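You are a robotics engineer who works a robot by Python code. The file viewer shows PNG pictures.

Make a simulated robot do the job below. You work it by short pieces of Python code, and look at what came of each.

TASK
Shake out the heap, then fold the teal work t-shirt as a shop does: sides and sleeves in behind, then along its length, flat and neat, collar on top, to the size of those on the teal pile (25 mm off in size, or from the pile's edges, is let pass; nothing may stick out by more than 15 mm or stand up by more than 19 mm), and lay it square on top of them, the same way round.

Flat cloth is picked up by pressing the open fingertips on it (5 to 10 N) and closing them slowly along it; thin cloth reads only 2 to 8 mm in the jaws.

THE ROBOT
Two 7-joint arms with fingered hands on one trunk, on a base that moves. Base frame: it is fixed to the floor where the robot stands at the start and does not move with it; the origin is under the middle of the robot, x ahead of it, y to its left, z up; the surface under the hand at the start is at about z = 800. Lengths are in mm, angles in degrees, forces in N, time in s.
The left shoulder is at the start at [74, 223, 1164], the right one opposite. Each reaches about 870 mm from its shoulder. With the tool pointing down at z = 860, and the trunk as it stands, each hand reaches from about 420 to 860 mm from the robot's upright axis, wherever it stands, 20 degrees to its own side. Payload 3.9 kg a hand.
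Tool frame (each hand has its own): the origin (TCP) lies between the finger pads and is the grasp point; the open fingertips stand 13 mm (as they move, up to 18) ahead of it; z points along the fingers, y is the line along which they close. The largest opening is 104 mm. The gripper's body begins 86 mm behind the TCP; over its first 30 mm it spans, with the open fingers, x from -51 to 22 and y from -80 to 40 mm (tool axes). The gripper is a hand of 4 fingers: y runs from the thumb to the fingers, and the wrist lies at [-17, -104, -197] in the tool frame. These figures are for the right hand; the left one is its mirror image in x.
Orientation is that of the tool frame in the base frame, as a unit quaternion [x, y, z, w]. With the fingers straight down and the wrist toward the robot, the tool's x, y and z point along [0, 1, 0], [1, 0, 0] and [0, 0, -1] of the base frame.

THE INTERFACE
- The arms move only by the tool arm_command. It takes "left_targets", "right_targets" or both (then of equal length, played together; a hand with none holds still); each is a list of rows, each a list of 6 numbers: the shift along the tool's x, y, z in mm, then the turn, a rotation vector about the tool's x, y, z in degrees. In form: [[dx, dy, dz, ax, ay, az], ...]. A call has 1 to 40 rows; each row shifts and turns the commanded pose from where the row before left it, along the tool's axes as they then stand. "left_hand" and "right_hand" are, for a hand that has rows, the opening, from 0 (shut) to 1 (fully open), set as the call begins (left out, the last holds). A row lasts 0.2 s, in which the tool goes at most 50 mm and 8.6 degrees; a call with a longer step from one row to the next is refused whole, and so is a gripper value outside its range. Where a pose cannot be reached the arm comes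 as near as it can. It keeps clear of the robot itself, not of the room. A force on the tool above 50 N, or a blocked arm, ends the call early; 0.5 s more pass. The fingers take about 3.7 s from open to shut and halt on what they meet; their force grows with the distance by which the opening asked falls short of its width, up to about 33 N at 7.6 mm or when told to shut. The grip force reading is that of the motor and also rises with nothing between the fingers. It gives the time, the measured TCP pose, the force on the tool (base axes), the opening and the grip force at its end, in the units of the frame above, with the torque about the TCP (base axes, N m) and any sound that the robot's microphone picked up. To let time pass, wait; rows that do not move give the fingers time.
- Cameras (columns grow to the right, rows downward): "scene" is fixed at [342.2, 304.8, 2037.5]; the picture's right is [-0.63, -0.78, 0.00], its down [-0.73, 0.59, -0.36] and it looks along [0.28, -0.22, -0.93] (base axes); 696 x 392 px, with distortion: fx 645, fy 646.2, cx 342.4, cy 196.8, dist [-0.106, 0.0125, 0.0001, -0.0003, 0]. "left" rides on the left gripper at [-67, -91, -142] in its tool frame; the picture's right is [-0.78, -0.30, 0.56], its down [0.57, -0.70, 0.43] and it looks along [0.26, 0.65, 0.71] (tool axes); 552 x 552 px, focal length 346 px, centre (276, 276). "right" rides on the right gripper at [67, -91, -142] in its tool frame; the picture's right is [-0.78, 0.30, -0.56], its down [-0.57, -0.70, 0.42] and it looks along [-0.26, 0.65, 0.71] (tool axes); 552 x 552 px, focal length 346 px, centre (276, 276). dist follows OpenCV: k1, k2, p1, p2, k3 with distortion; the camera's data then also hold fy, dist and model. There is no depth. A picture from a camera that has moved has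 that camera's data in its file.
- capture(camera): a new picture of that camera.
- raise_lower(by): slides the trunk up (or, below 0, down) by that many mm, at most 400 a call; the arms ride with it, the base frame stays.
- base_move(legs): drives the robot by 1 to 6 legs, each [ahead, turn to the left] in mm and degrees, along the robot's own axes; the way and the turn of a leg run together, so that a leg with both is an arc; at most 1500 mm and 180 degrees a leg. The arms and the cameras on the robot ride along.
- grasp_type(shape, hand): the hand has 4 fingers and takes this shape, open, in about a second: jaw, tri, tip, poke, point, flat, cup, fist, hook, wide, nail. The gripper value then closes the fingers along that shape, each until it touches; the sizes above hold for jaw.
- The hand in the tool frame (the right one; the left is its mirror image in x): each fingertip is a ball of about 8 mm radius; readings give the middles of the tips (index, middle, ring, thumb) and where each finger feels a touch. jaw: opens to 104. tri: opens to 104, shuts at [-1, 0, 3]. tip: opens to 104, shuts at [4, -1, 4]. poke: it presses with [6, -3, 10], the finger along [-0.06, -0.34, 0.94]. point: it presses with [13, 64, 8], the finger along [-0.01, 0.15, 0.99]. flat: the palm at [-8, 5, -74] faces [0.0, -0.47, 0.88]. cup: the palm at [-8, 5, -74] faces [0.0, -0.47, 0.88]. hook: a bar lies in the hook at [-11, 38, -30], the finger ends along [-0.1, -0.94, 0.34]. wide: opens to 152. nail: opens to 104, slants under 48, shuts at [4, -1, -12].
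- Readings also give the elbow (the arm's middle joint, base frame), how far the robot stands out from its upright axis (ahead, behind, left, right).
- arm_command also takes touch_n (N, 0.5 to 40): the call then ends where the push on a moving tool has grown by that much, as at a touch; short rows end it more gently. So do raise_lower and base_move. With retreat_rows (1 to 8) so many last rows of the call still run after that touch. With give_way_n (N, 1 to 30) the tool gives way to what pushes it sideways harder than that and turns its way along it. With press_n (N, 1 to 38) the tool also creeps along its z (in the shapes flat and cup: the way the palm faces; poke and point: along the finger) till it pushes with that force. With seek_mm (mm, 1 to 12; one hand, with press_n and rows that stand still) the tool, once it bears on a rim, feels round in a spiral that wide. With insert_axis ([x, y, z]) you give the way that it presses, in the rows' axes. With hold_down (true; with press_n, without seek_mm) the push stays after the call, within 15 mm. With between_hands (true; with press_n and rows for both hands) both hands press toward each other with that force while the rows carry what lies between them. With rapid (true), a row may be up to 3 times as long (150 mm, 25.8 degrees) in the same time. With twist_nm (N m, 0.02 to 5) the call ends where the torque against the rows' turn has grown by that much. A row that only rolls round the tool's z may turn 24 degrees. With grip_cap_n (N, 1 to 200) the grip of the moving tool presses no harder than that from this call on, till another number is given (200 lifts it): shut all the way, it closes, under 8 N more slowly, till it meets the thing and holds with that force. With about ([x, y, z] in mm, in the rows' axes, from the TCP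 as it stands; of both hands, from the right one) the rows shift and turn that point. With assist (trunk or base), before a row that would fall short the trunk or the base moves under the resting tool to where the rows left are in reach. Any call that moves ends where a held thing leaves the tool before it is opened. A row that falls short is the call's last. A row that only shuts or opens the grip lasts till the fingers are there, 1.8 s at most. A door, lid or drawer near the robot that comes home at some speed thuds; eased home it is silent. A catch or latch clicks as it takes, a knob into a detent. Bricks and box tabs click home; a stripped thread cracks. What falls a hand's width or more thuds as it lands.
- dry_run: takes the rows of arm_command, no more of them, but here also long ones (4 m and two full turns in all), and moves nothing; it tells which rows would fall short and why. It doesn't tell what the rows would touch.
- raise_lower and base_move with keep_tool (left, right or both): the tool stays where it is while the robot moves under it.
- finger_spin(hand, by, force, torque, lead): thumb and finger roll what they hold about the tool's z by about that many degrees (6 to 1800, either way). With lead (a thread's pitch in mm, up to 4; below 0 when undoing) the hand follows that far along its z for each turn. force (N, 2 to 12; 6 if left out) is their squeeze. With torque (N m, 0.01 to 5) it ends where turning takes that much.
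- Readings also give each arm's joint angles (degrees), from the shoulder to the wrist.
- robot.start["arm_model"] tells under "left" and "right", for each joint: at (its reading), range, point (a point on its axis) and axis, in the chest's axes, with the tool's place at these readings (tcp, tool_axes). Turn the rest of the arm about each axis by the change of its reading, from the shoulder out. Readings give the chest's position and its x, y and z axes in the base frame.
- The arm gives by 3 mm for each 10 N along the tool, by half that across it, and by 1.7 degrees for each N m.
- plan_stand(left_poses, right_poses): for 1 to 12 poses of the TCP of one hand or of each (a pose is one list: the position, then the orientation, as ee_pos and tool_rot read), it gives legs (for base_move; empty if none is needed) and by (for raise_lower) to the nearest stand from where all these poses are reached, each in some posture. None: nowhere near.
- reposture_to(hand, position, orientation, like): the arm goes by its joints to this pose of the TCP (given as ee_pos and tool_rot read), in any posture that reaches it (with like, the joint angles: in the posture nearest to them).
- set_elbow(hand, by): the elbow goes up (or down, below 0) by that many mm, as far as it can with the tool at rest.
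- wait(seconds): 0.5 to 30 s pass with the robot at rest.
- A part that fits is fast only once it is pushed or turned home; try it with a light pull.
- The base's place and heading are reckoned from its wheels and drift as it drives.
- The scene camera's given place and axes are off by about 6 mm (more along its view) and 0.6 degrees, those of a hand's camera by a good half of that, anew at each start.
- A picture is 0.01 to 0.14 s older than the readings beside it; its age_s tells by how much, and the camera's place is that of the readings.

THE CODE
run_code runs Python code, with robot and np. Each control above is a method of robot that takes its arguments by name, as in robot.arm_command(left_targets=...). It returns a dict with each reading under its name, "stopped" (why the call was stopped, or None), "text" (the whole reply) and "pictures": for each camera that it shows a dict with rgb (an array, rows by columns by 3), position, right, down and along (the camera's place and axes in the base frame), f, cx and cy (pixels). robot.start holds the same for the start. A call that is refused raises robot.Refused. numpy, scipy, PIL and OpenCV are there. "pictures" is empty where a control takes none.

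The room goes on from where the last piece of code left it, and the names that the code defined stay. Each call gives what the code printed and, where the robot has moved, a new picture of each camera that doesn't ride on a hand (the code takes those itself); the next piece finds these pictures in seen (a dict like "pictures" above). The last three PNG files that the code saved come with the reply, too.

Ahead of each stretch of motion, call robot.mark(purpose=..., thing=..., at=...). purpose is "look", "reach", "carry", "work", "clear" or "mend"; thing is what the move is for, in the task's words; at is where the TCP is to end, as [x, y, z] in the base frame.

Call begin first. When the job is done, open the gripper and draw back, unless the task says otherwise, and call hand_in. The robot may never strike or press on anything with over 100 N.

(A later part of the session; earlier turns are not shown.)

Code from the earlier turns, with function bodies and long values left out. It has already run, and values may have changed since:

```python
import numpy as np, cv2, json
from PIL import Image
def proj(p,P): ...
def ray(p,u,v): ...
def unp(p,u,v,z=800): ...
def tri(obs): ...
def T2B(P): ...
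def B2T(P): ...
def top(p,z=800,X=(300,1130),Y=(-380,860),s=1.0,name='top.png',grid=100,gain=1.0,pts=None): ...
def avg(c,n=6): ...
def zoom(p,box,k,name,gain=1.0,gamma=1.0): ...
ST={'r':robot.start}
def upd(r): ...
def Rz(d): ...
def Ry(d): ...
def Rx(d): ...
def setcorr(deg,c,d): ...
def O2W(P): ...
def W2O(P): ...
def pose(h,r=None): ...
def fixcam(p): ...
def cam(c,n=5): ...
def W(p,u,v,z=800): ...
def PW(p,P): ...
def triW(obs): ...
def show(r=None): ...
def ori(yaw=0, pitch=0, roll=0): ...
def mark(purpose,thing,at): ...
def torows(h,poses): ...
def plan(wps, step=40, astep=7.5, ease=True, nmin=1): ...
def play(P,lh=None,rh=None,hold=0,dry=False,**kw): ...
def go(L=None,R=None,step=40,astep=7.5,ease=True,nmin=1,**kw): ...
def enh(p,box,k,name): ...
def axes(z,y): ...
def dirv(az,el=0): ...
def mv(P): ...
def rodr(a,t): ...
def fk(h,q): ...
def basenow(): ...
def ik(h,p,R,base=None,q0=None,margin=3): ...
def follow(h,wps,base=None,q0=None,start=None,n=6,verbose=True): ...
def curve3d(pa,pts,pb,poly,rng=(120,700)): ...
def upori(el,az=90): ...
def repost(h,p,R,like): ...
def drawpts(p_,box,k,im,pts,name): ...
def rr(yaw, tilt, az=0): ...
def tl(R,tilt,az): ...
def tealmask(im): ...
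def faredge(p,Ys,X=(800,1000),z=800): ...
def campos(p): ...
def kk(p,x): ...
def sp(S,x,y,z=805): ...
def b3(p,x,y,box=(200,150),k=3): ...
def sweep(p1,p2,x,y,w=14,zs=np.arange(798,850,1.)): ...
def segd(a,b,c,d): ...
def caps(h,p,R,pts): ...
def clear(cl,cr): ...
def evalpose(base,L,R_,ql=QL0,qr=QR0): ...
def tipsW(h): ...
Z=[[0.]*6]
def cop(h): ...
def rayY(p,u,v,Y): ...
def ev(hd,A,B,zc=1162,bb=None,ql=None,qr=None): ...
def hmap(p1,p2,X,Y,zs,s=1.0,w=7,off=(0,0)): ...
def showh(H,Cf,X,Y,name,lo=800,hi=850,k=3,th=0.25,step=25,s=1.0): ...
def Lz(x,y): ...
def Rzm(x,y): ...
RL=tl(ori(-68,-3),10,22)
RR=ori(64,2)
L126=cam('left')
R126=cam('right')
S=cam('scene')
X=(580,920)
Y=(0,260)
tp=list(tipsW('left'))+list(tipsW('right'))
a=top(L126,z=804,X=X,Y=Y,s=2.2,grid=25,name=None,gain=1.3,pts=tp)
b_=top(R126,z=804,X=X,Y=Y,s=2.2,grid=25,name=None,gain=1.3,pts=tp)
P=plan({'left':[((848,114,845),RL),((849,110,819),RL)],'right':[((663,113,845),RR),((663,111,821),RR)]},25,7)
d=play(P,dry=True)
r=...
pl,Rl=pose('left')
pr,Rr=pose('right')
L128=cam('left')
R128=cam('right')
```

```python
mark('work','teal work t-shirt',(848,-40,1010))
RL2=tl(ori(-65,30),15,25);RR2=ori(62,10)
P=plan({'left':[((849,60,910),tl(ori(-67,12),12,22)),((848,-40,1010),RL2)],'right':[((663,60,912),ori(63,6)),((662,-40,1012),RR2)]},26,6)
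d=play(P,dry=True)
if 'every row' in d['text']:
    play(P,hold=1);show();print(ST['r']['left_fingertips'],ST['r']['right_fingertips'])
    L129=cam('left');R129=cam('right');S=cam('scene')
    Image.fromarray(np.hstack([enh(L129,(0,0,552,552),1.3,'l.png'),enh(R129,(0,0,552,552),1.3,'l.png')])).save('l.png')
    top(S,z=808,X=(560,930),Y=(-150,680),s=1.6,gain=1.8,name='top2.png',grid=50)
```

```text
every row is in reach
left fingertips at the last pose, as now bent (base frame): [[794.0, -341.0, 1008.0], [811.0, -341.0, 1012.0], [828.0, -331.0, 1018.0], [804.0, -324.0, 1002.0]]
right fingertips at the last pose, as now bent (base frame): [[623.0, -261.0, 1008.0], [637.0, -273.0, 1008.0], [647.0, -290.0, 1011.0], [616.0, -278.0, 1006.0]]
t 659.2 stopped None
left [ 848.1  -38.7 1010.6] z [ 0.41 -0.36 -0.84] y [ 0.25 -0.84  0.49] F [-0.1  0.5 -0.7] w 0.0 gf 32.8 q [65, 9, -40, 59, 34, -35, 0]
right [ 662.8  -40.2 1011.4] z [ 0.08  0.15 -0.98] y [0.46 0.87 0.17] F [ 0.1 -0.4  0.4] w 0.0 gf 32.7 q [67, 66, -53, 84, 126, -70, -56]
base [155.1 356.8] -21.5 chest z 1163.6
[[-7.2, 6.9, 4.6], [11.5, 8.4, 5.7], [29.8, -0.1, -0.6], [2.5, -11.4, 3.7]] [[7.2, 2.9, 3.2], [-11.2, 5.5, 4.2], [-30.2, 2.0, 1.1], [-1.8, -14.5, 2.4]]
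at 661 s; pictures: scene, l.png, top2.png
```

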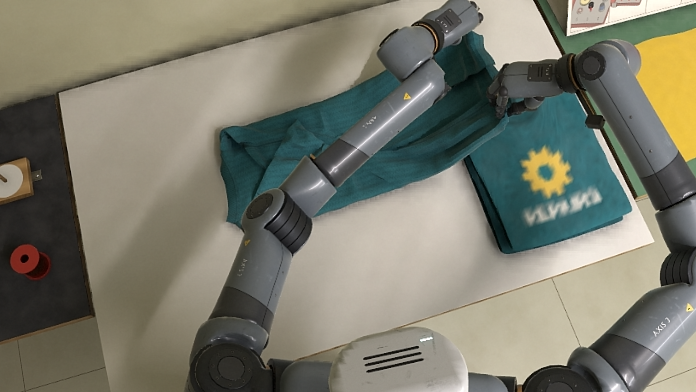

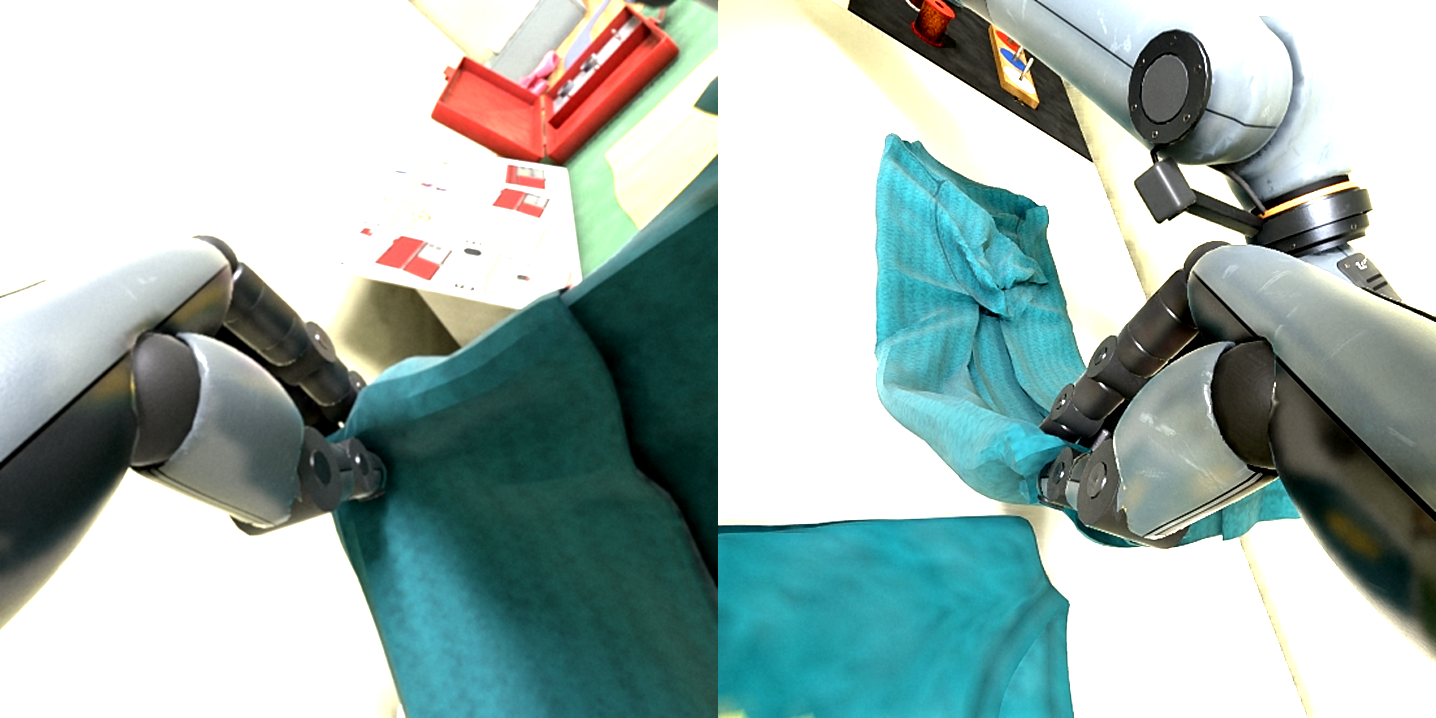

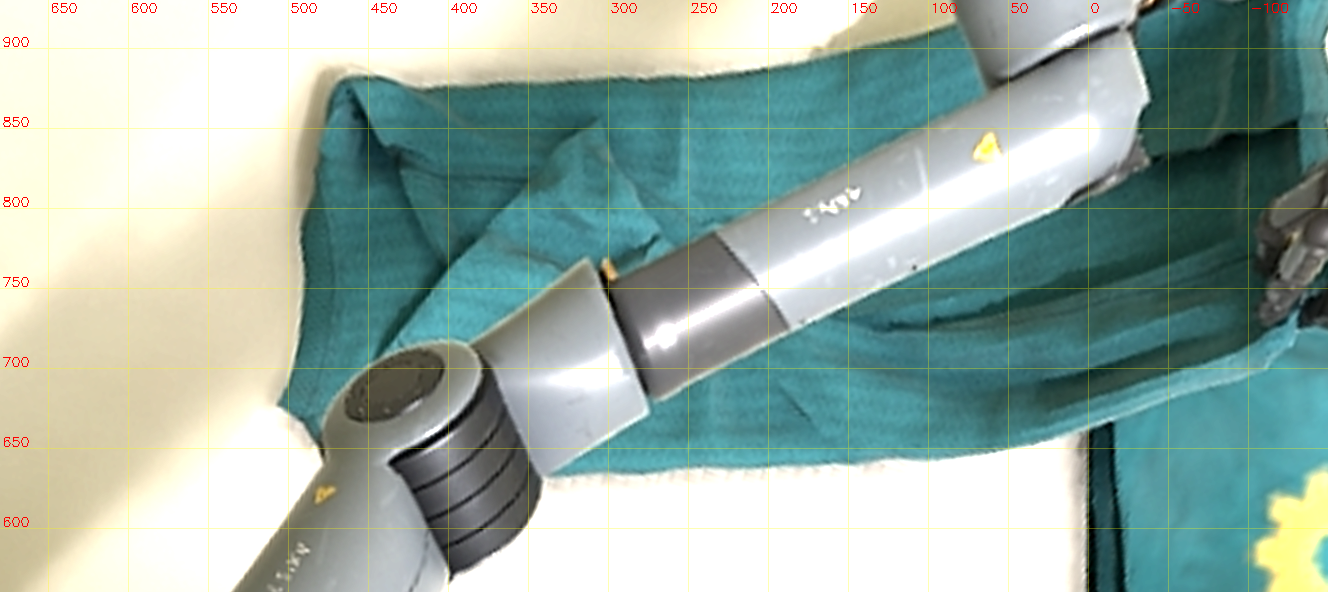

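```python
mark('work','teal work t-shirt',(849,375,890))
RL3=tl(ori(-72,18),15,15);RR3=ori(70,8)
RL4=tl(ori(-82,28),13,5);RR4=ori(78,-12)
P=plan({'left':[((849,50,1068),tl(ori(-68,25),15,20)),((849,150,1085),RL3),((849,270,990),tl(ori(-77,22),14,10)),((849,375,892),RL4)],
        'right':[((662,50,1070),ori(66,9)),((662,150,1087),RR3),((662,270,992),ori(74,-2)),((662,375,894),RR4)]},26,6)
d=play(P,dry=True)
```

```text
every row is in reach
left fingertips at the last pose, as now bent (base frame): [[940.0, 47.0, 890.0], [957.0, 42.0, 893.0], [976.0, 47.0, 899.0], [954.0, 61.0, 885.0]]
right fingertips at the last pose, as now bent (base frame): [[769.0, 124.0, 891.0], [786.0, 117.0, 890.0], [800.0, 105.0, 894.0], [768.0, 106.0, 895.0]]
at 661 s; pictures: scene
```

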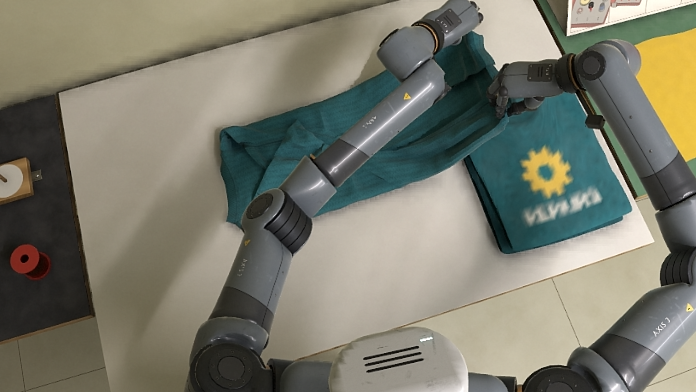

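```python
play(P,hold=1);show();print(ST['r']['left_fingertips'],ST['r']['right_fingertips'])
L130=cam('left');R130=cam('right');S=cam('scene')
Image.fromarray(np.hstack([enh(L130,(0,0,552,552),1.3,'l.png'),enh(R130,(0,0,552,552),1.3,'l.png')])).save('l.png')
top(S,z=812,X=(560,930),Y=(0,600),s=2,gain=1.8,name='top2.png',grid=50)
RL5=tl(ori(-88,36),12,0);RR5=ori(84,-23)
d=play(plan({'left':[((849,440,833),RL5)],'right':[((662,440,835),RR5)]},20,6),dry=True)
```

```text
t 666.8 stopped None
left [850.1 374.9 892. ] z [ 0.26 -0.45 -0.86] y [ 0.02 -0.88  0.47] F [-0.2  0.2 -0.6] w 0.0 gf 32.5 q [20, 48, -6, 91, 100, -57, -67]
right [663.5 374.  895.1] z [-0.04 -0.2  -0.98] y [ 0.21  0.96 -0.2 ] F [-0.1 -0.1  0.3] w 0.0 gf 32.8 q [88, 16, -81, 86, 95, -57, -16]
base [155.1 356.8] -21.5 chest z 1163.6
[[-7.2, 6.9, 4.6], [11.5, 8.4, 5.7], [29.8, -0.1, -0.6], [1.3, -11.3, 3.1]] [[7.2, 2.9, 3.2], [-11.2, 5.5, 4.2], [-29.7, 1.1, 1.0], [-1.8, -14.5, 2.4]]
every row is in reach
left fingertips at the last pose, as now bent (base frame): [[962.0, 109.0, 832.0], [978.0, 102.0, 836.0], [998.0, 106.0, 840.0], [976.0, 121.0, 825.0]]
right fingertips at the last pose, as now bent (base frame): [[790.0, 185.0, 830.0], [807.0, 179.0, 829.0], [823.0, 169.0, 834.0], [791.0, 168.0, 838.0]]
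at 667 s; pictures: scene, l.png, top2.png
```

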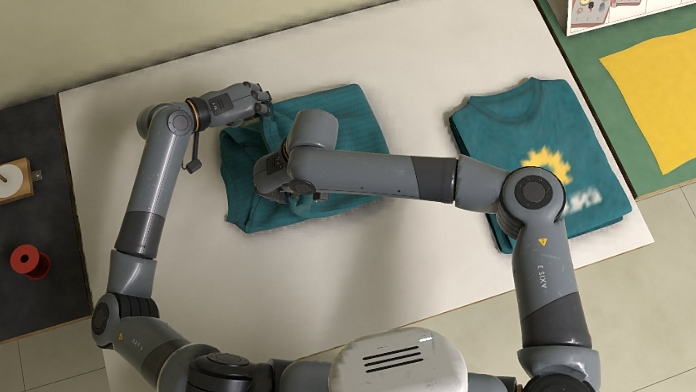

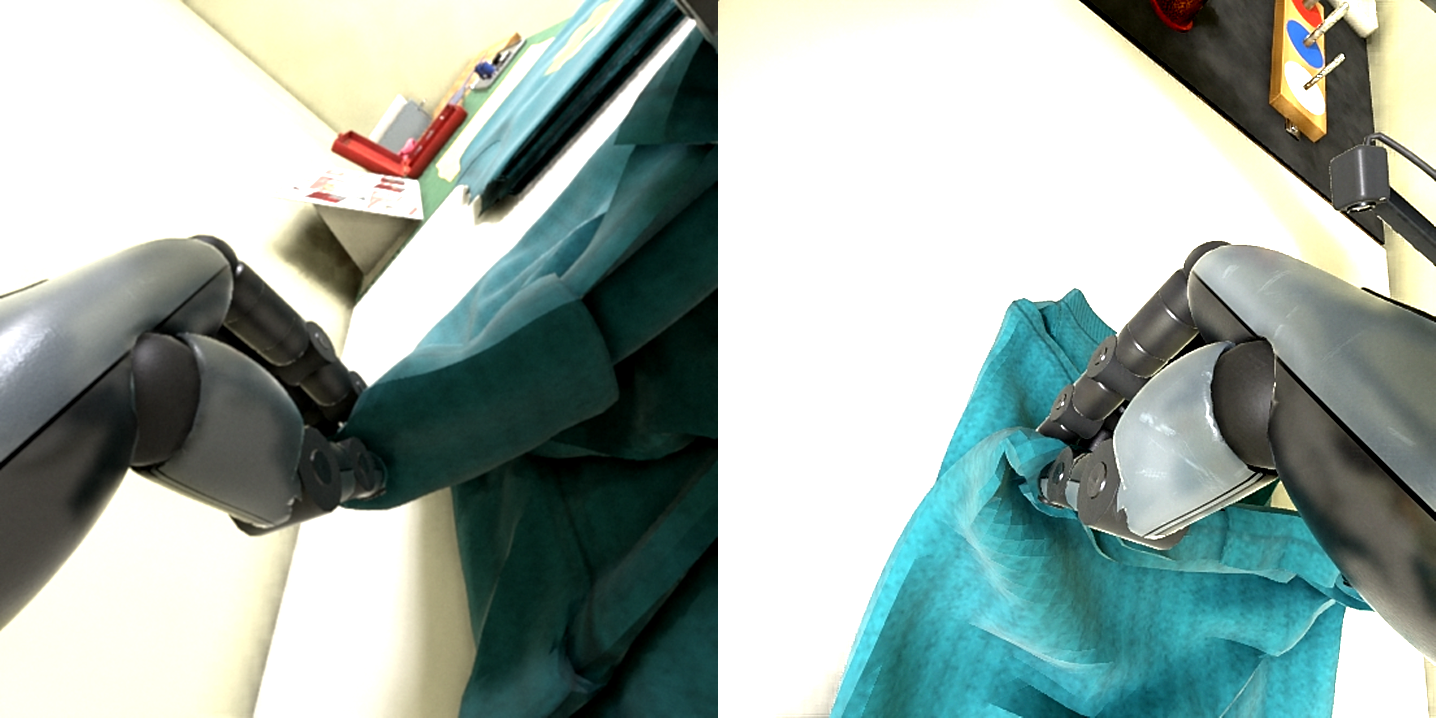

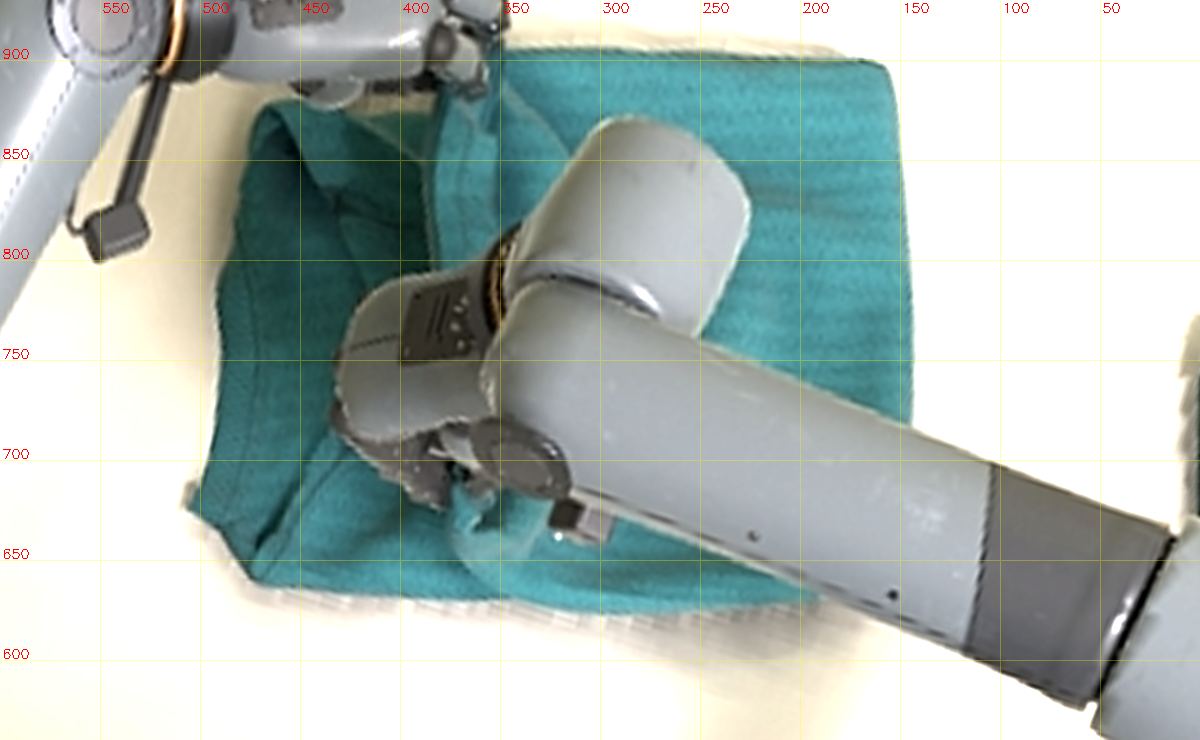

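```python
mark('work','teal work t-shirt',(849,435,833))
go(L=[((849,425,845),RL5)],R=[((662,425,847),RR5)],step=16,astep=5,hold=1);show()
L131=cam('left');R131=cam('right');S=cam('scene')
Image.fromarray(np.hstack([enh(L131,(0,0,552,552),1.3,'l.png'),enh(R131,(0,0,552,552),1.3,'l.png')])).save('l.png')
top(S,z=815,X=(560,930),Y=(0,600),s=2,gain=1.8,name='top2.png',grid=50)
```

```text
t 669.1 stopped None
left [849.  424.2 845.7] z [ 0.19 -0.59 -0.79] y [-0.1  -0.81  0.58] F [-0.   0.1 -0.5] w 0.0 gf 33.1 q [21, 44, 1, 71, 112, -73, -90]
right [661.7 425.3 846.8] z [-0.04 -0.39 -0.92] y [ 0.09  0.91 -0.39] F [-0.3  0.1  0.4] w 0.0 gf 33.2 q [90, -4, -85, 64, 95, -65, -22]
base [155.1 356.8] -21.5 chest z 1163.6
at 672 s; pictures: scene, l.png, top2.png
```

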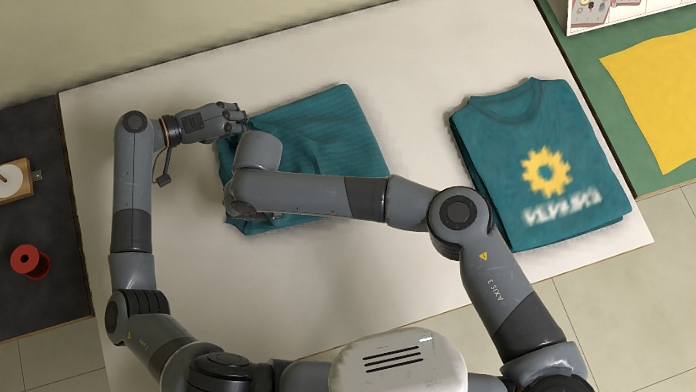

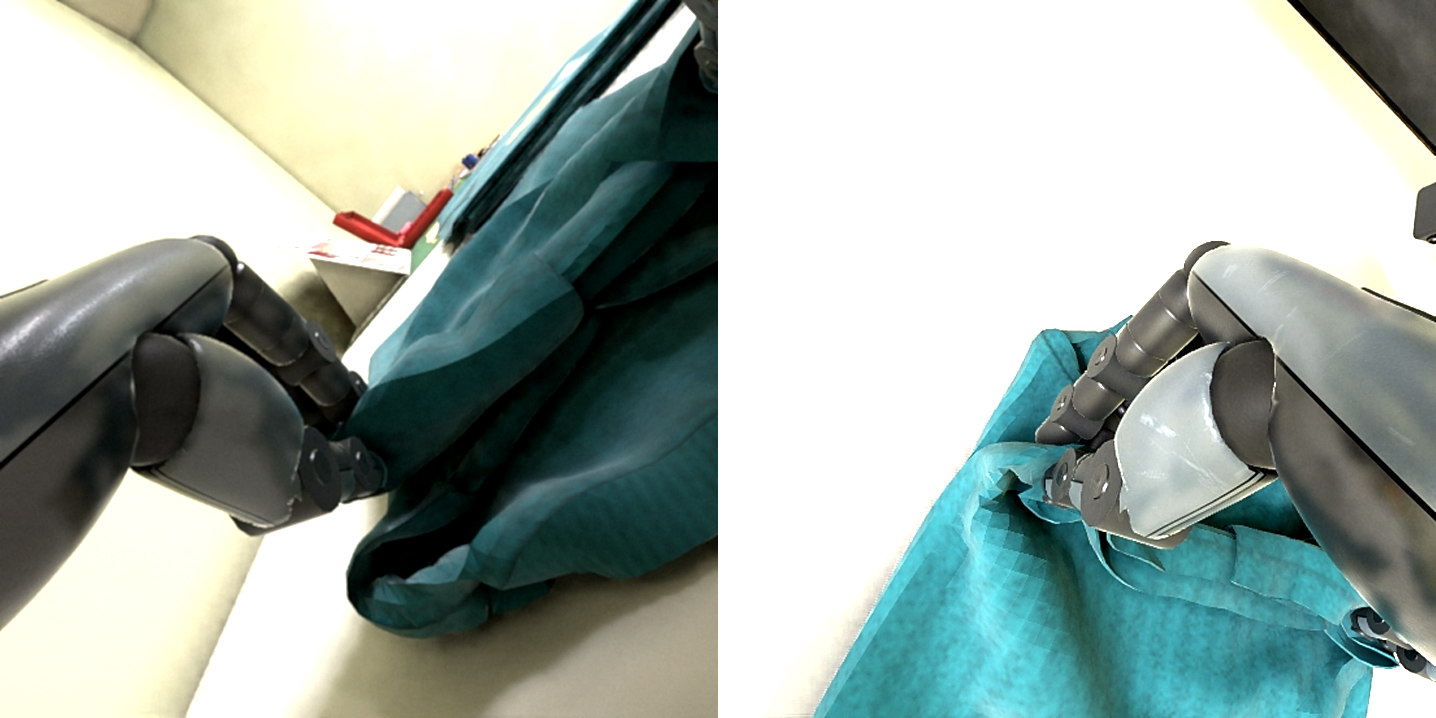

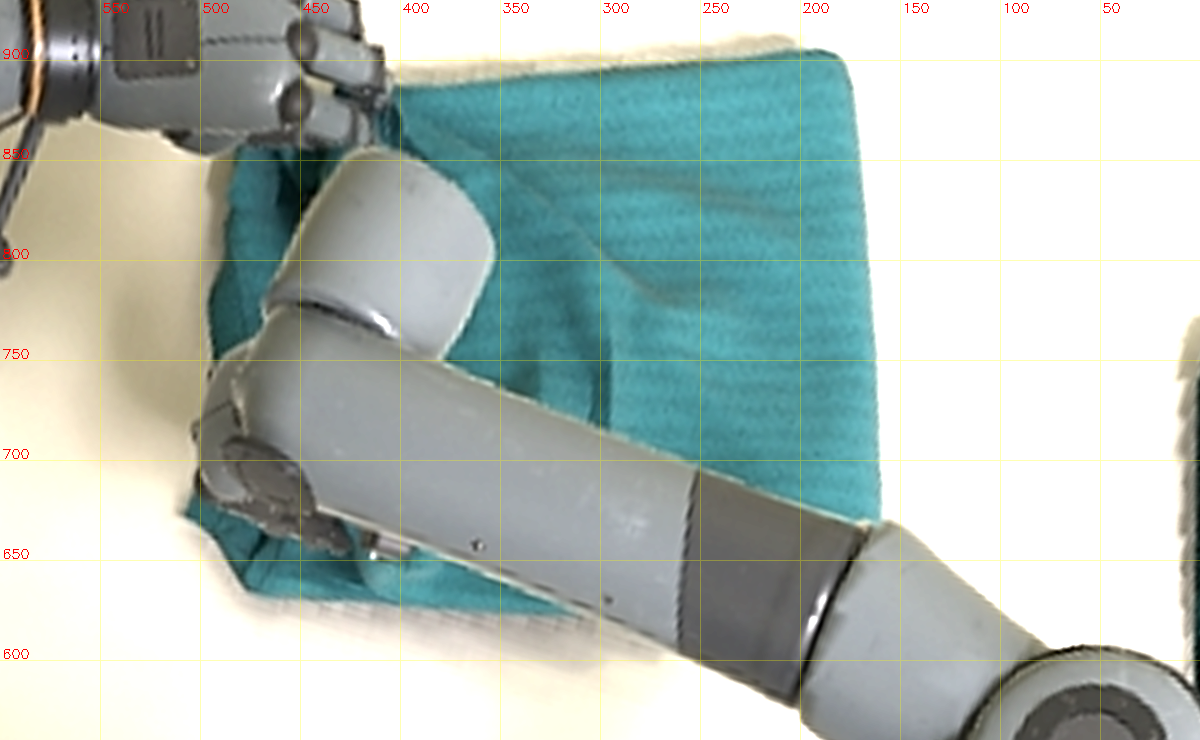

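```python
import time
rng=np.random.default_rng(0)
def iks(h,p,R,base,seeds):
    out=[]
    for q0 in seeds:
        q,e,pts=ik(h,p,R,base,q0)
        if e<2: out.append((q,pts))
    return out
seedsR=[np.array(s,float) for s in ([70,20,-80,85,45,-45,50],[60,30,-70,100,10,-60,100],[90,0,-85,65,95,-65,-22],[50,20,-60,80,-20,-80,130],[62,50,-72,95,102,-46,-42],[70,50,-50,80,130,-70,-70],[30,40,-10,90,100,-80,-90])]
t0=time.time()
for bx,by in[(155,357),(155,457)]:
  for hd in(-10,-21,-35,-50):
    s=''
    for yaw in(-90,-75,-60,-45,-30,-15,85,100,115,130):
        best=None
        for til,az in[(0,0),(10,40),(18,40)]:
            o=iks('right',(660,435,815),tl(ori(yaw,0),til,az),(bx,by,hd,1163),seedsR)
            if o: best=(til,max(o,key=lambda x:x[0][1])[0]);break
        s+=f' {yaw}:'+('-' if best is None else f't{best[0]}q2={best[1][1]:.0f}')
    print(bx,by,hd,s)
print(time.time()-t0)
```

```text
155 357 -10  -90:t0q2=-17 -75:t0q2=-10 -60:t0q2=-4 -45:t0q2=1 -30:t0q2=6 -15:t0q2=12 85:t0q2=25 100:t0q2=20 115:t0q2=14 130:t0q2=7
155 357 -21  -90:t18q2=-17 -75:t10q2=-19 -60:t10q2=-13 -45:t0q2=-14 -30:t0q2=-8 -15:t0q2=-2 85:t0q2=8 100:t0q2=1 115:t0q2=-7 130:t10q2=-5
155 357 -35  -90:- -75:- -60:- -45:t18q2=-20 -30:t10q2=-19 -15:t0q2=-19 85:t0q2=-17 100:t10q2=-16 115:t18q2=-17 130:-
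155 357 -50  -90:- -75:- -60:- -45:- -30:- -15:- 85:- 100:- 115:- 130:-
155 457 -10  -90:t0q2=7 -75:t0q2=11 -60:t0q2=15 -45:t0q2=20 -30:t0q2=25 -15:t0q2=30 85:t0q2=40 100:t0q2=35 115:t0q2=30 130:t0q2=24
155 457 -21  -90:t0q2=-10 -75:t0q2=-5 -60:t0q2=1 -45:t0q2=6 -30:t0q2=11 -15:t0q2=16 85:t0q2=23 100:t0q2=17 115:t0q2=10 130:t0q2=2
155 457 -35  -90:t18q2=-15 -75:t10q2=-17 -60:t0q2=-19 -45:t0q2=-12 -30:t0q2=-6 -15:t0q2=-1 85:t0q2=-0 100:t0q2=-9 115:t10q2=-8 130:t10q2=-20
155 457 -50  -90:- -75:- -60:- -45:t18q2=-19 -30:t10q2=-18 -15:t0q2=-19 85:t10q2=-20 100:- 115:- 130:-
12.53910517692566
at 672 s; pictures: none, as the robot has not moved
```

```python
seedsL=[np.array(s,float) for s in ([21,44,1,71,112,-73,-90],[54,25,-42,74,47,-65,-5],[34,44,-24,85,58,-72,-10],[50,40,-50,70,80,-70,-60],[70,30,-70,80,90,-50,-30])]
def pair(base,L,R_,sl=seedsL,sr=seedsR):
    a=iks('left',L[0],L[1],base,sl);b=iks('right',R_[0],R_[1],base,sr)
    if not a or not b: return (len(a),len(b))
    best=max(((clear(caps('left',L[0],L[1],p1),caps('right',R_[0],R_[1],p2)),i,j) for i,(q1,p1) in enumerate(a) for j,(q2,p2) in enumerate(b)))
    return round(best[0]),a[best[1]][0].round().astype(int),b[best[2]][0].round().astype(int)
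for hd in(-12,-4,4):
    for yl,tL in[(-90,10),(-75,10),(-90,18)]:
        for yr in(-40,-55,-70):
            print(hd,yl,tL,yr,pair((155,357,hd,1163),(np.array([850,440,815.]),tl(ori(yl,2),tL,0)),(np.array([660,440,817.]),ori(yr,2))))
```

```text
-12 -90 10 -40 (59, array([ 54,  56, -59,  75, 108, -52, -66]), array([  36,  -20,  -60,   67,  -17, -104,   95]))
-12 -90 10 -55 (43, array([ 54,  56, -59,  75, 108, -52, -66]), array([  49,  -20,  -65,   60,    2, -111,  115]))
-12 -90 10 -70 (25, array([ 54,  56, -59,  75, 108, -52, -66]), array([  71,  -17,  -81,   56,   44, -112,  143]))
-12 -75 10 -40 (52, array([ 52,  61, -62,  85,  99, -38, -45]), array([  36,  -20,  -60,   67,  -17, -104,   95]))
-12 -75 10 -55 (34, array([ 52,  61, -62,  85,  99, -38, -45]), array([  49,  -20,  -65,   60,    2, -111,  115]))
-12 -75 10 -70 (16, array([ 52,  61, -62,  85,  99, -38, -45]), array([  71,  -17,  -80,   56,   43, -112,  142]))
-12 -90 18 -40 (53, array([ 52,  61, -61,  84, 103, -42, -65]), array([  36,  -20,  -60,   67,  -17, -104,   95]))
-12 -90 18 -55 (35, array([ 52,  61, -61,  84, 103, -42, -65]), array([  49,  -20,  -65,   60,    2, -111,  115]))
-12 -90 18 -70 (15, array([ 52,  61, -61,  84, 103, -42, -65]), array([  71,  -17,  -80,   56,   43, -112,  142]))
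-4 -90 10 -40 (47, array([ 61,  41, -60,  64, 105, -56, -70]), array([  26,  -20,  -49,   73,  -33, -103,   87]))
-4 -90 10 -55 (33, array([ 61,  41, -60,  64, 105, -56, -70]), array([  83,    4,  -95,   82,   62, -102,  149]))
-4 -90 10 -70 (9, array([ 61,  41, -60,  64, 105, -56, -70]), array([  75,   -2,  -86,   71,   58, -112,  154]))
-4 -75 10 -40 (43, array([ 58,  47, -63,  75,  97, -43, -48]), array([  26,  -20,  -49,   73,  -33, -103,   87]))
-4 -75 10 -55 (27, array([ 58,  47, -63,  75,  97, -43, -48]), array([  83,    4,  -95,   82,   62, -102,  149]))
-4 -75 10 -70 (12, array([ 58,  47, -63,  75,  97, -43, -48]), array([  75,   -2,  -86,   71,   58, -112,  154]))
-4 -90 18 -40 (43, array([ 58,  47, -62,  75, 101, -46, -68]), array([  26,  -20,  -49,   73,  -33, -103,   87]))
-4 -90 18 -55 (27, array([ 58,  47, -62,  75, 101, -46, -68]), array([  83,    4,  -95,   82,   62, -102,  149]))
-4 -90 18 -70 (11, array([ 58,  47, -62,  75, 101, -46, -68]), array([  75,   -2,  -86,   71,   58, -112,  154]))
4 -90 10 -40 (35, array([ 68,  24, -60,  46, 105, -60, -77]), array([  30,   -5,  -53,   84,  -18, -112,   97]))
4 -90 10 -55 (10, array([ 68,  24, -60,  46, 105, -60, -77]), array([  26,  -20,  -40,   72,  -37, -112,   99]))
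4 -90 10 -70 (-11, array([ 68,  24, -60,  46, 105, -60, -77]), array([  76,   10,  -88,   82,   64, -112,  162]))
4 -75 10 -40 (32, array([ 64,  32, -64,  62,  98, -47, -54]), array([  18,  -20,  -40,   79,  -43, -102,   82]))
4 -75 10 -55 (19, array([ 64,  32, -64,  62,  98, -47, -54]), array([  26,  -20,  -40,   72,  -37, -112,   99]))
4 -75 10 -70 (-4, array([ 64,  32, -64,  62,  98, -47, -54]), array([  76,   10,  -88,   82,   64, -112,  162]))
4 -90 18 -40 (32, array([ 64,  32, -62,  61, 100, -50, -73]), array([  18,  -20,  -40,   79,  -43, -102,   82]))
4 -90 18 -55 (19, array([ 64,  32, -62,  61, 100, -50, -73]), array([  26,  -20,  -40,   72,  -37, -112,   99]))
4 -90 18 -70 (-5, array([ 64,  32, -62,  61, 100, -50, -73]), array([  76,   10,  -88,   82,   64, -112,  162]))
at 672 s; pictures: none, as the robot has not moved
```

```python
mark('work','teal work t-shirt hem',(849,474,827))
P0=plan({'left':[((849,412,833),tl(ori(-88,30),12,0))],'right':[((662,416,835),ori(84,-19))]},10,5)
Pfull=plan({'left':[((849,412,833),tl(ori(-88,30),12,0)),((849,436,828),tl(ori(-88,8),10,0)),((849,474,826),tl(ori(-88,-6),10,0))],'right':[((662,416,835),ori(84,-19)),((662,440,829),ori(84,-2)),((662,476,827),ori(84,8))]},10,5)
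d=play(Pfull,dry=True)
if 'every row' in d['text']:
    play(P0)
    P1=plan({'left':[((849,436,828),tl(ori(-88,8),10,0)),((849,474,826),tl(ori(-88,-6),10,0))],'right':[((662,440,829),ori(84,-2)),((662,476,827),ori(84,8))]},6.5,4)
    print(len(P1['left']))
    play(P1,lh=0.3,rh=0.3,hold=1);show();print(tipsW('left').round(),tipsW('right').round())
    L132=cam('left');R132=cam('right');S=cam('scene')
    Image.fromarray(np.hstack([enh(L132,(0,0,552,552),1.3,'l.png'),enh(R132,(0,0,552,552),1.3,'l.png')])).save('l.png')
    top(S,z=815,X=(560,930),Y=(0,600),s=2,gain=1.8,name='top2.png',grid=50)
```

```text
every row is in reach
left fingertips at the last pose, as now bent (base frame): [[976.0, 143.0, 819.0], [992.0, 136.0, 821.0], [1010.0, 138.0, 831.0], [988.0, 157.0, 824.0]]
right fingertips at the last pose, as now bent (base frame): [[803.0, 219.0, 823.0], [821.0, 215.0, 824.0], [835.0, 203.0, 826.0], [806.0, 202.0, 822.0]]
13
t 676.5 stopped None
left [849.1 474.6 826.7] z [ 0.17  0.11 -0.98] y [ 0.05 -0.99 -0.1 ] F [ 0.4 -0.2 -0.3] w 32.3 gf 0.0 q [25, 58, -21, 89, 81, -68, -55]
right [662.1 476.9 827.5] z [ 0.02  0.14 -0.99] y [0.1  0.98 0.14] F [-0.  -0.4  0.9] w 32.8 gf 0.0 q [74, 4, -78, 73, 96, -43, -34]
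base [155.1 356.8] -21.4 chest z 1164.4
[[842. 452. 819.]
 [862. 451. 822.]
 [880. 453. 829.]
 [848. 500. 825.]] [[656. 501. 826.]
 [675. 500. 827.]
 [697. 497. 831.]
 [660. 452. 821.]]
at 680 s; pictures: scene, l.png, top2.png
```

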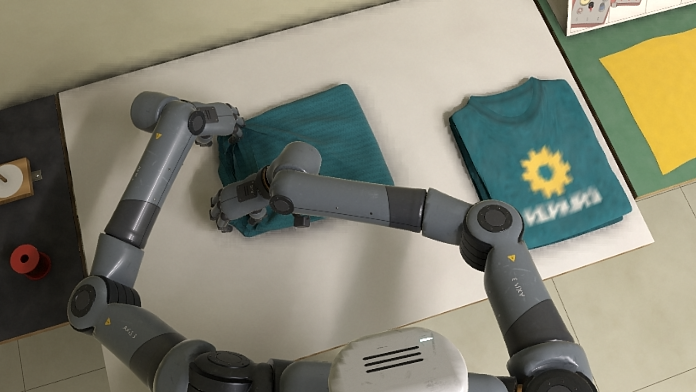

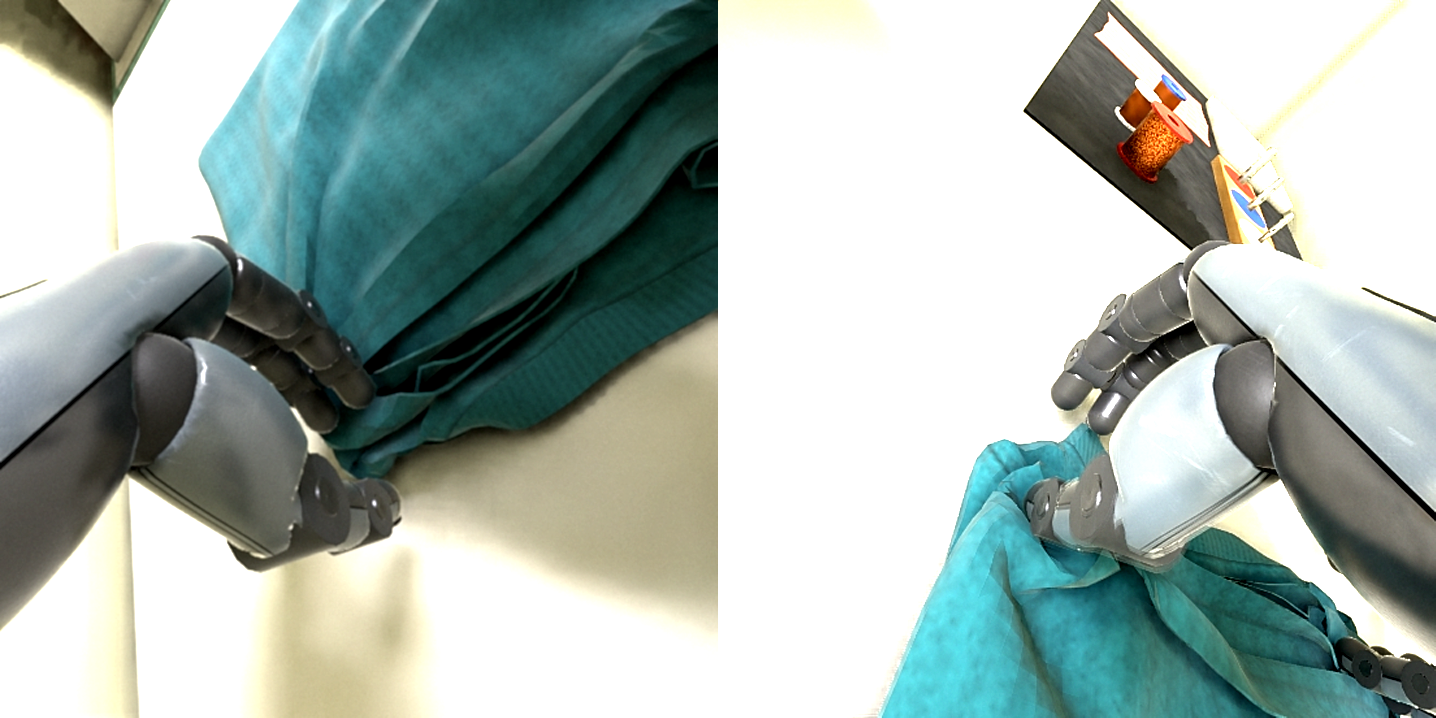

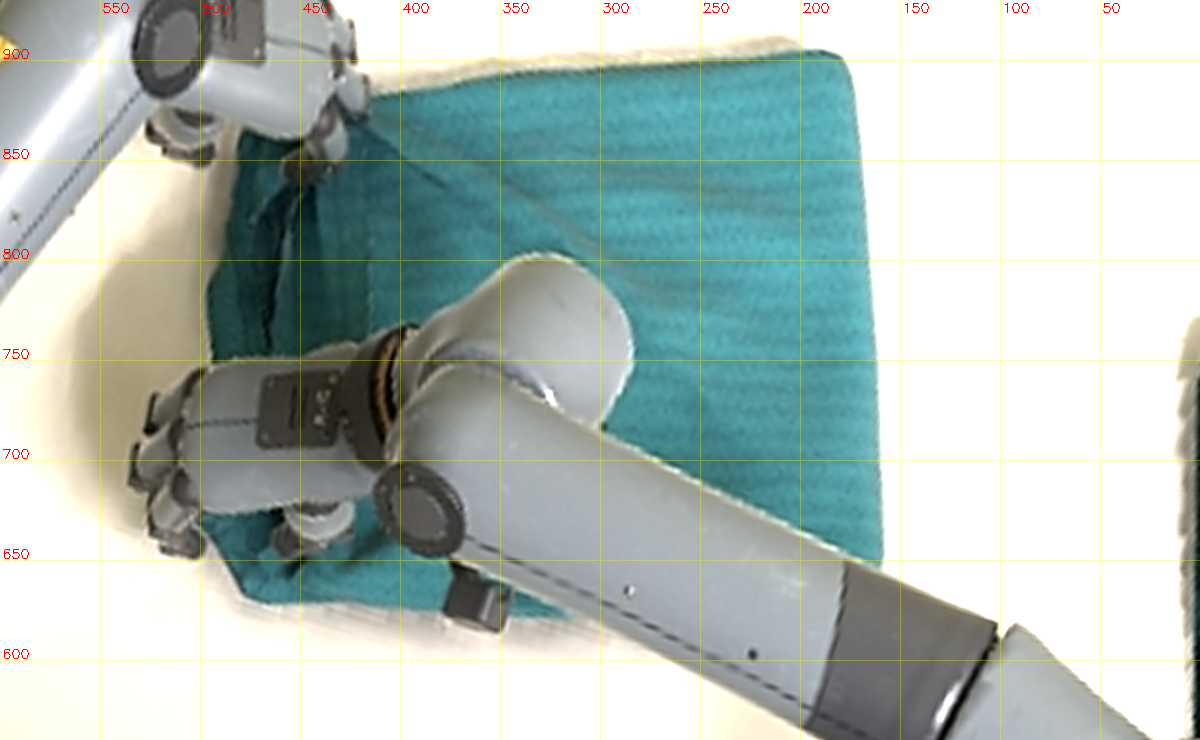

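```python
mark('clear','teal work t-shirt',(790,500,935))
P=plan({'left':[((848,477,870),None),((775,490,940),ori(-50,6))],'right':[((662,476,872),None),((680,235,945),ori(35,6))]},38,7.5)
d=play(P,dry=True)
if 'every row' in d['text']:
    play(P,hold=1,lh=0.44,rh=0.44);show()
    L133=cam('left');R133=cam('right');S=cam('scene')
    X=(590,930);Y=(130,540)
    H,Cf=hmap(L133,R133,X,Y,np.arange(796,876,1.5),w=6)
    showh(H,Cf,X,Y,'h.png',hi=860,step=20,k=3)
    Image.fromarray(np.hstack([enh(L133,(0,0,552,552),1.3,'l.png'),enh(R133,(0,0,552,552),1.3,'l.png')])).save('l.png')
    top(S,z=815,X=(560,930),Y=(0,600),s=2,gain=1.8,name='top2.png',grid=50)
```

```text
every row is in reach
left fingertips at the last pose, as now bent (base frame): [[918.0, 163.0, 938.0], [937.0, 168.0, 938.0], [956.0, 176.0, 941.0], [911.0, 211.0, 933.0]]
right fingertips at the last pose, as now bent (base frame): [[760.0, -2.0, 943.0], [764.0, -22.0, 943.0], [770.0, -42.0, 947.0], [715.0, -23.0, 939.0]]
t 682.5 stopped None
left [775.2 489.7 939.3] z [ 0.07 -0.08 -0.99] y [ 0.64 -0.76  0.11] F [ 0.2  0.1 -0.6] w 44.9 gf 0.1 q [-4, 69, 6, 121, 74, -59, -2]
right [680.1 234.3 944.7] z [ 0.09  0.06 -0.99] y [0.81 0.57 0.11] F [-0.1 -0.2  0.5] w 45.4 gf 0.0 q [76, 50, -80, 116, 58, -43, 38]
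base [155.1 356.8] -21.4 chest z 1164.8
at 683 s; pictures: scene, h.png, l.png, top2.png
```

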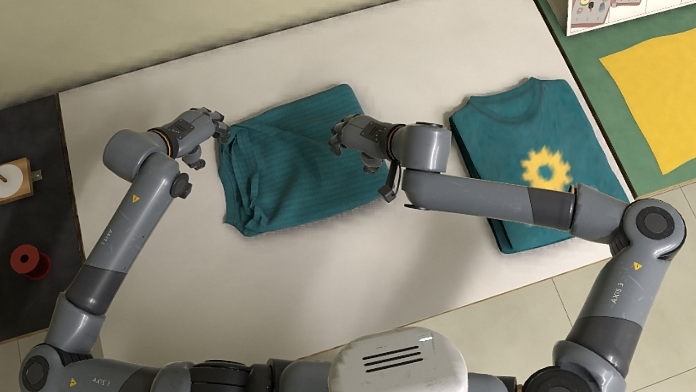

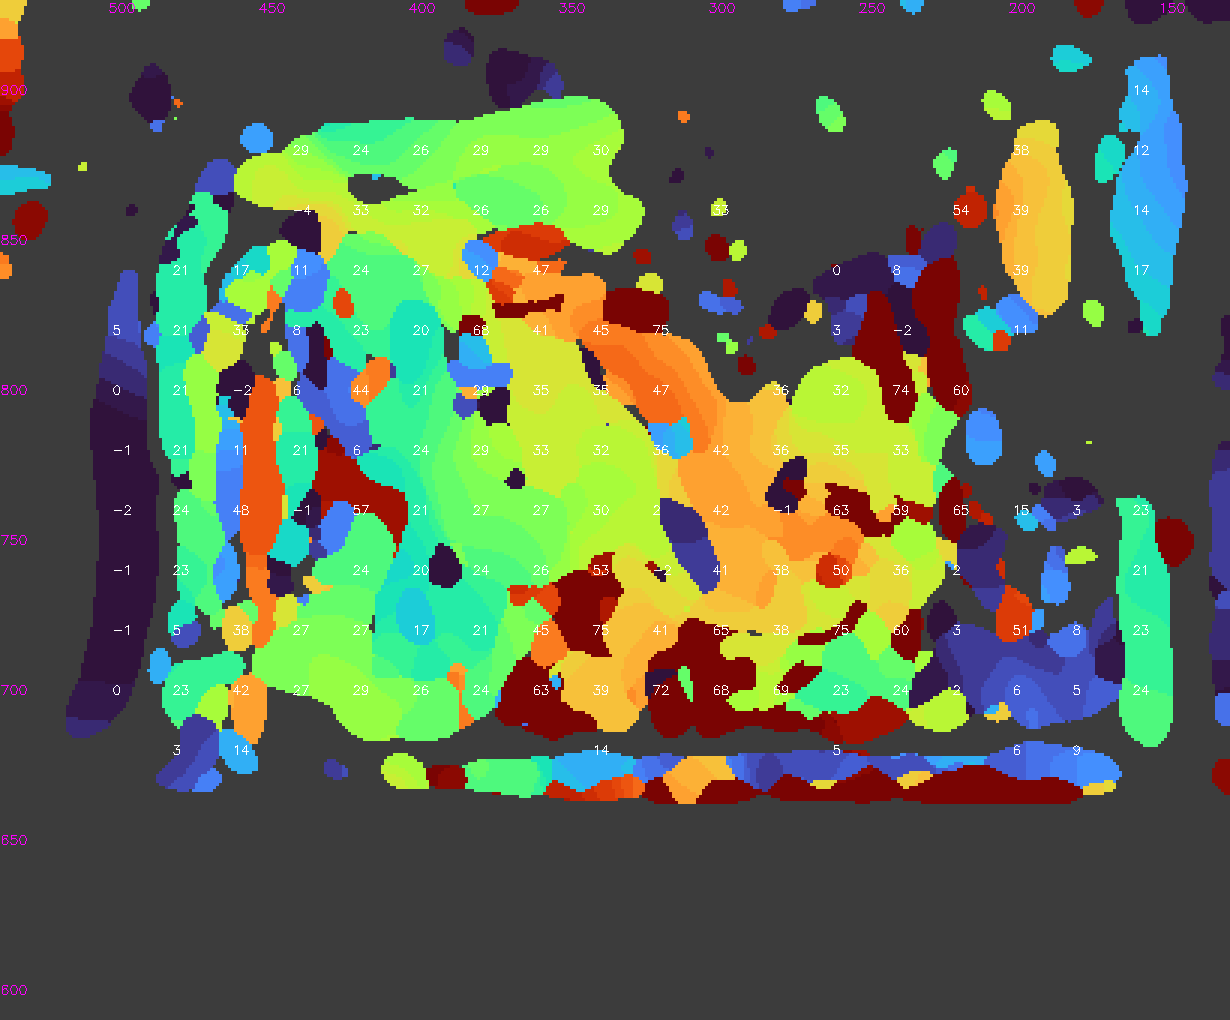

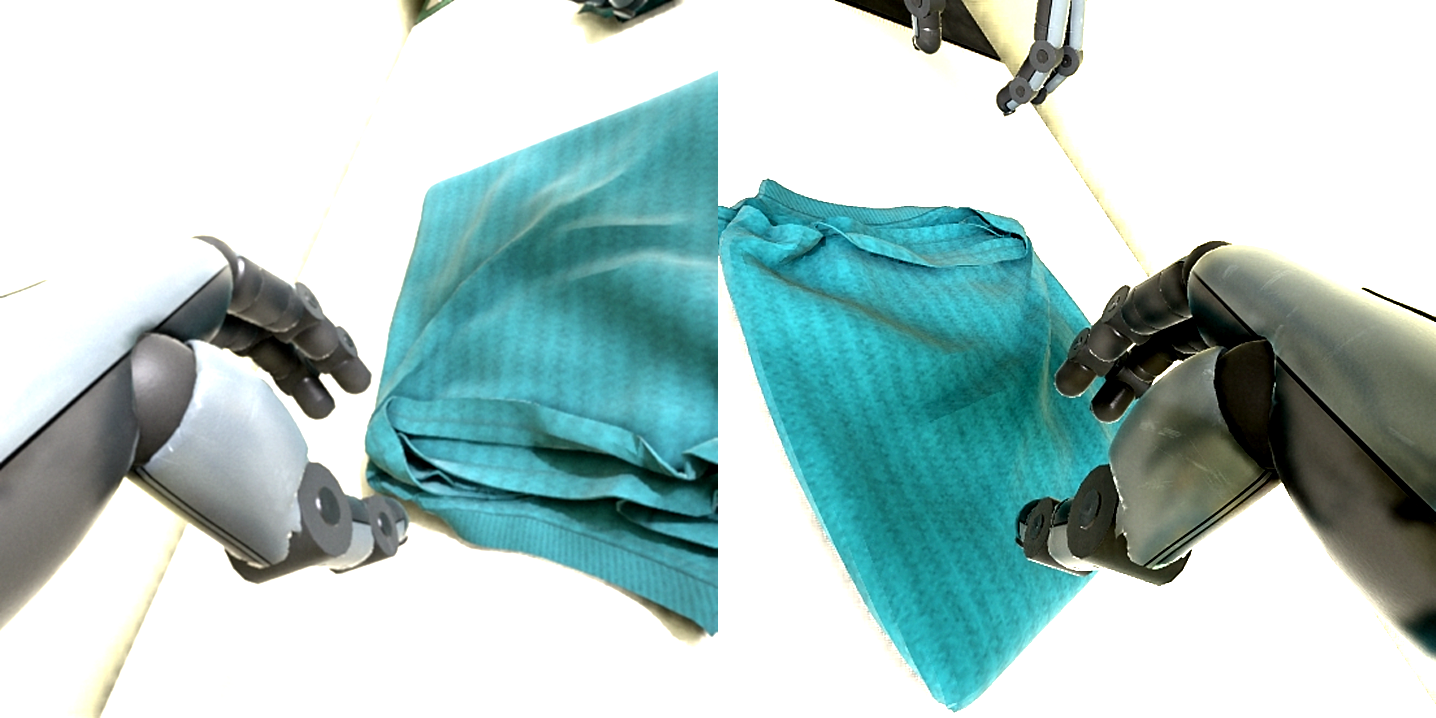

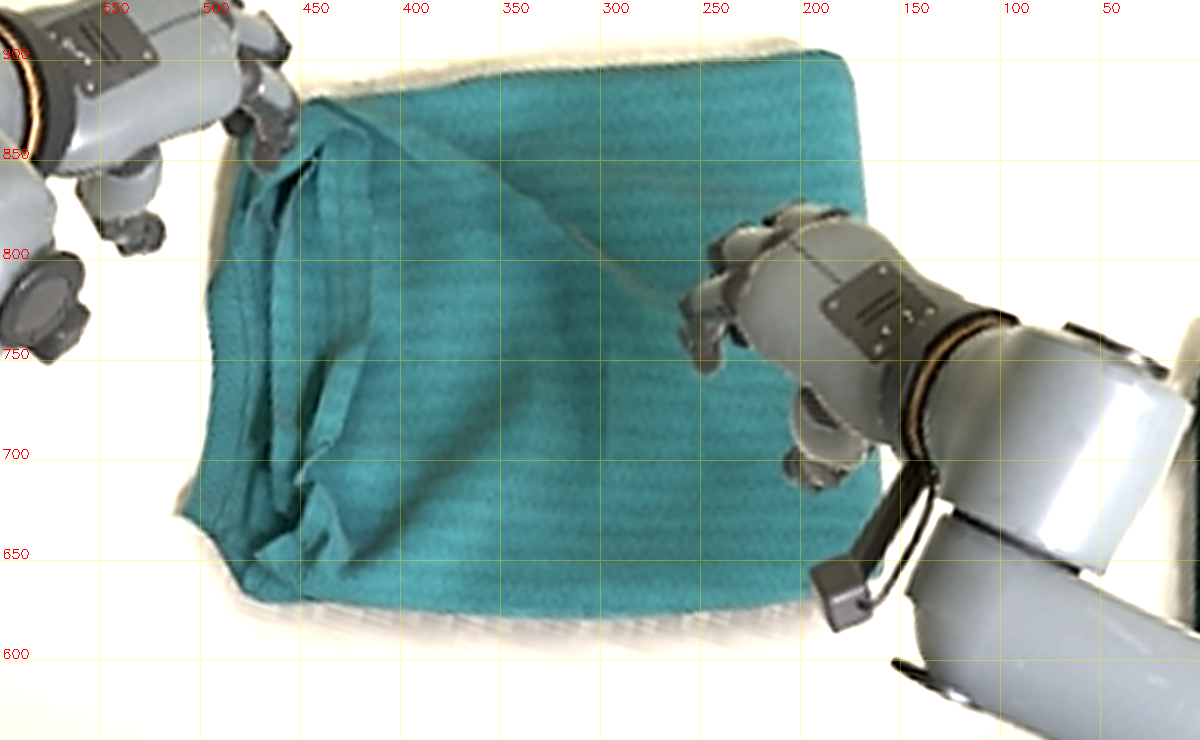

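```python
def best(h,p,R,base,seeds):
    o=iks(h,np.array(p,float),R,base,seeds)
    if not o: return None
    return max(o,key=lambda x:min(x[0][1]+23,115-abs(x[0][5]),144-x[0][3],x[0][3]-15))[0].round().astype(int)
sL=[np.array(s,float) for s in([54,25,-42,74,47,-65,-5],[70,30,-70,100,45,-50,50],[90,20,-80,110,40,-60,60],[40,20,-40,90,0,-70,80])]
sR=[np.array(s,float) for s in([83,4,-95,82,62,-102,149],[70,30,-70,100,45,-50,50],[60,30,-60,90,0,-70,100],[90,40,-80,110,20,-70,100])]
for base in[(86,232,-20,1163),(60,180,-22,1163),(20,150,-22,1163),(10,100,-20,1163),(60,130,-22,1163)]:
    print(base)
    for X_,z_,pt in[(420,1130,10),(560,1040,0),(730,850,-8)]:
        print('  ',X_,best('left',(X_,-52,z_),ori(-5,pt),base,sL),best('right',(X_,-242,z_),ori(-35,pt),base,sR))
```

```text
(86, 232, -20, 1163)
   420 [ 113   22  -72  114   75 -112  126] [-15  93  36 141  67 -80  64]
   560 [  87   24  -69  102   54 -104  103] [ 46  73 -35 117  54 -85  63]
   730 [ 78  13 -80  55  54 -70  81] [ 81  40 -97  57  77 -49  60]
(60, 180, -22, 1163)
   420 [ 110   35  -72  126   76 -112  126] None
   560 [  82   37  -68  112   54 -104  102] [ 64  69 -55 115  56 -83  72]
   730 [ 74  27 -79  68  53 -70  81] [ 82  27 -95  46  77 -52  59]
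(20, 150, -22, 1163)
   420 [ 103   43  -70  130   71 -112  120] [  45   70  -22  139   52 -103   72]
   560 [ 81  44 -68 113  55 -99  97] [ 84  66 -76 109  62 -76  79]
   730 [ 74  29 -80  63  55 -66  75] None
(10, 100, -20, 1163)
   420 [  99   50  -66  138   70 -112  117] [  53   67  -29  141   52 -109   80]
   560 [ 79  51 -67 118  55 -96  95] [ 84  63 -76 111  60 -80  85]
   730 [ 73  34 -80  68  56 -64  73] None
(60, 130, -22, 1163)
   420 [ 109   44  -70  137   79 -112  128] None
   560 [  79   47  -66  122   55 -104  102] [ 66  64 -55 118  54 -89  78]
   730 [ 71  37 -79  80  51 -70  83] [ 83  27 -95  53  72 -55  68]
at 683 s; pictures: none, as the robot has not moved
```

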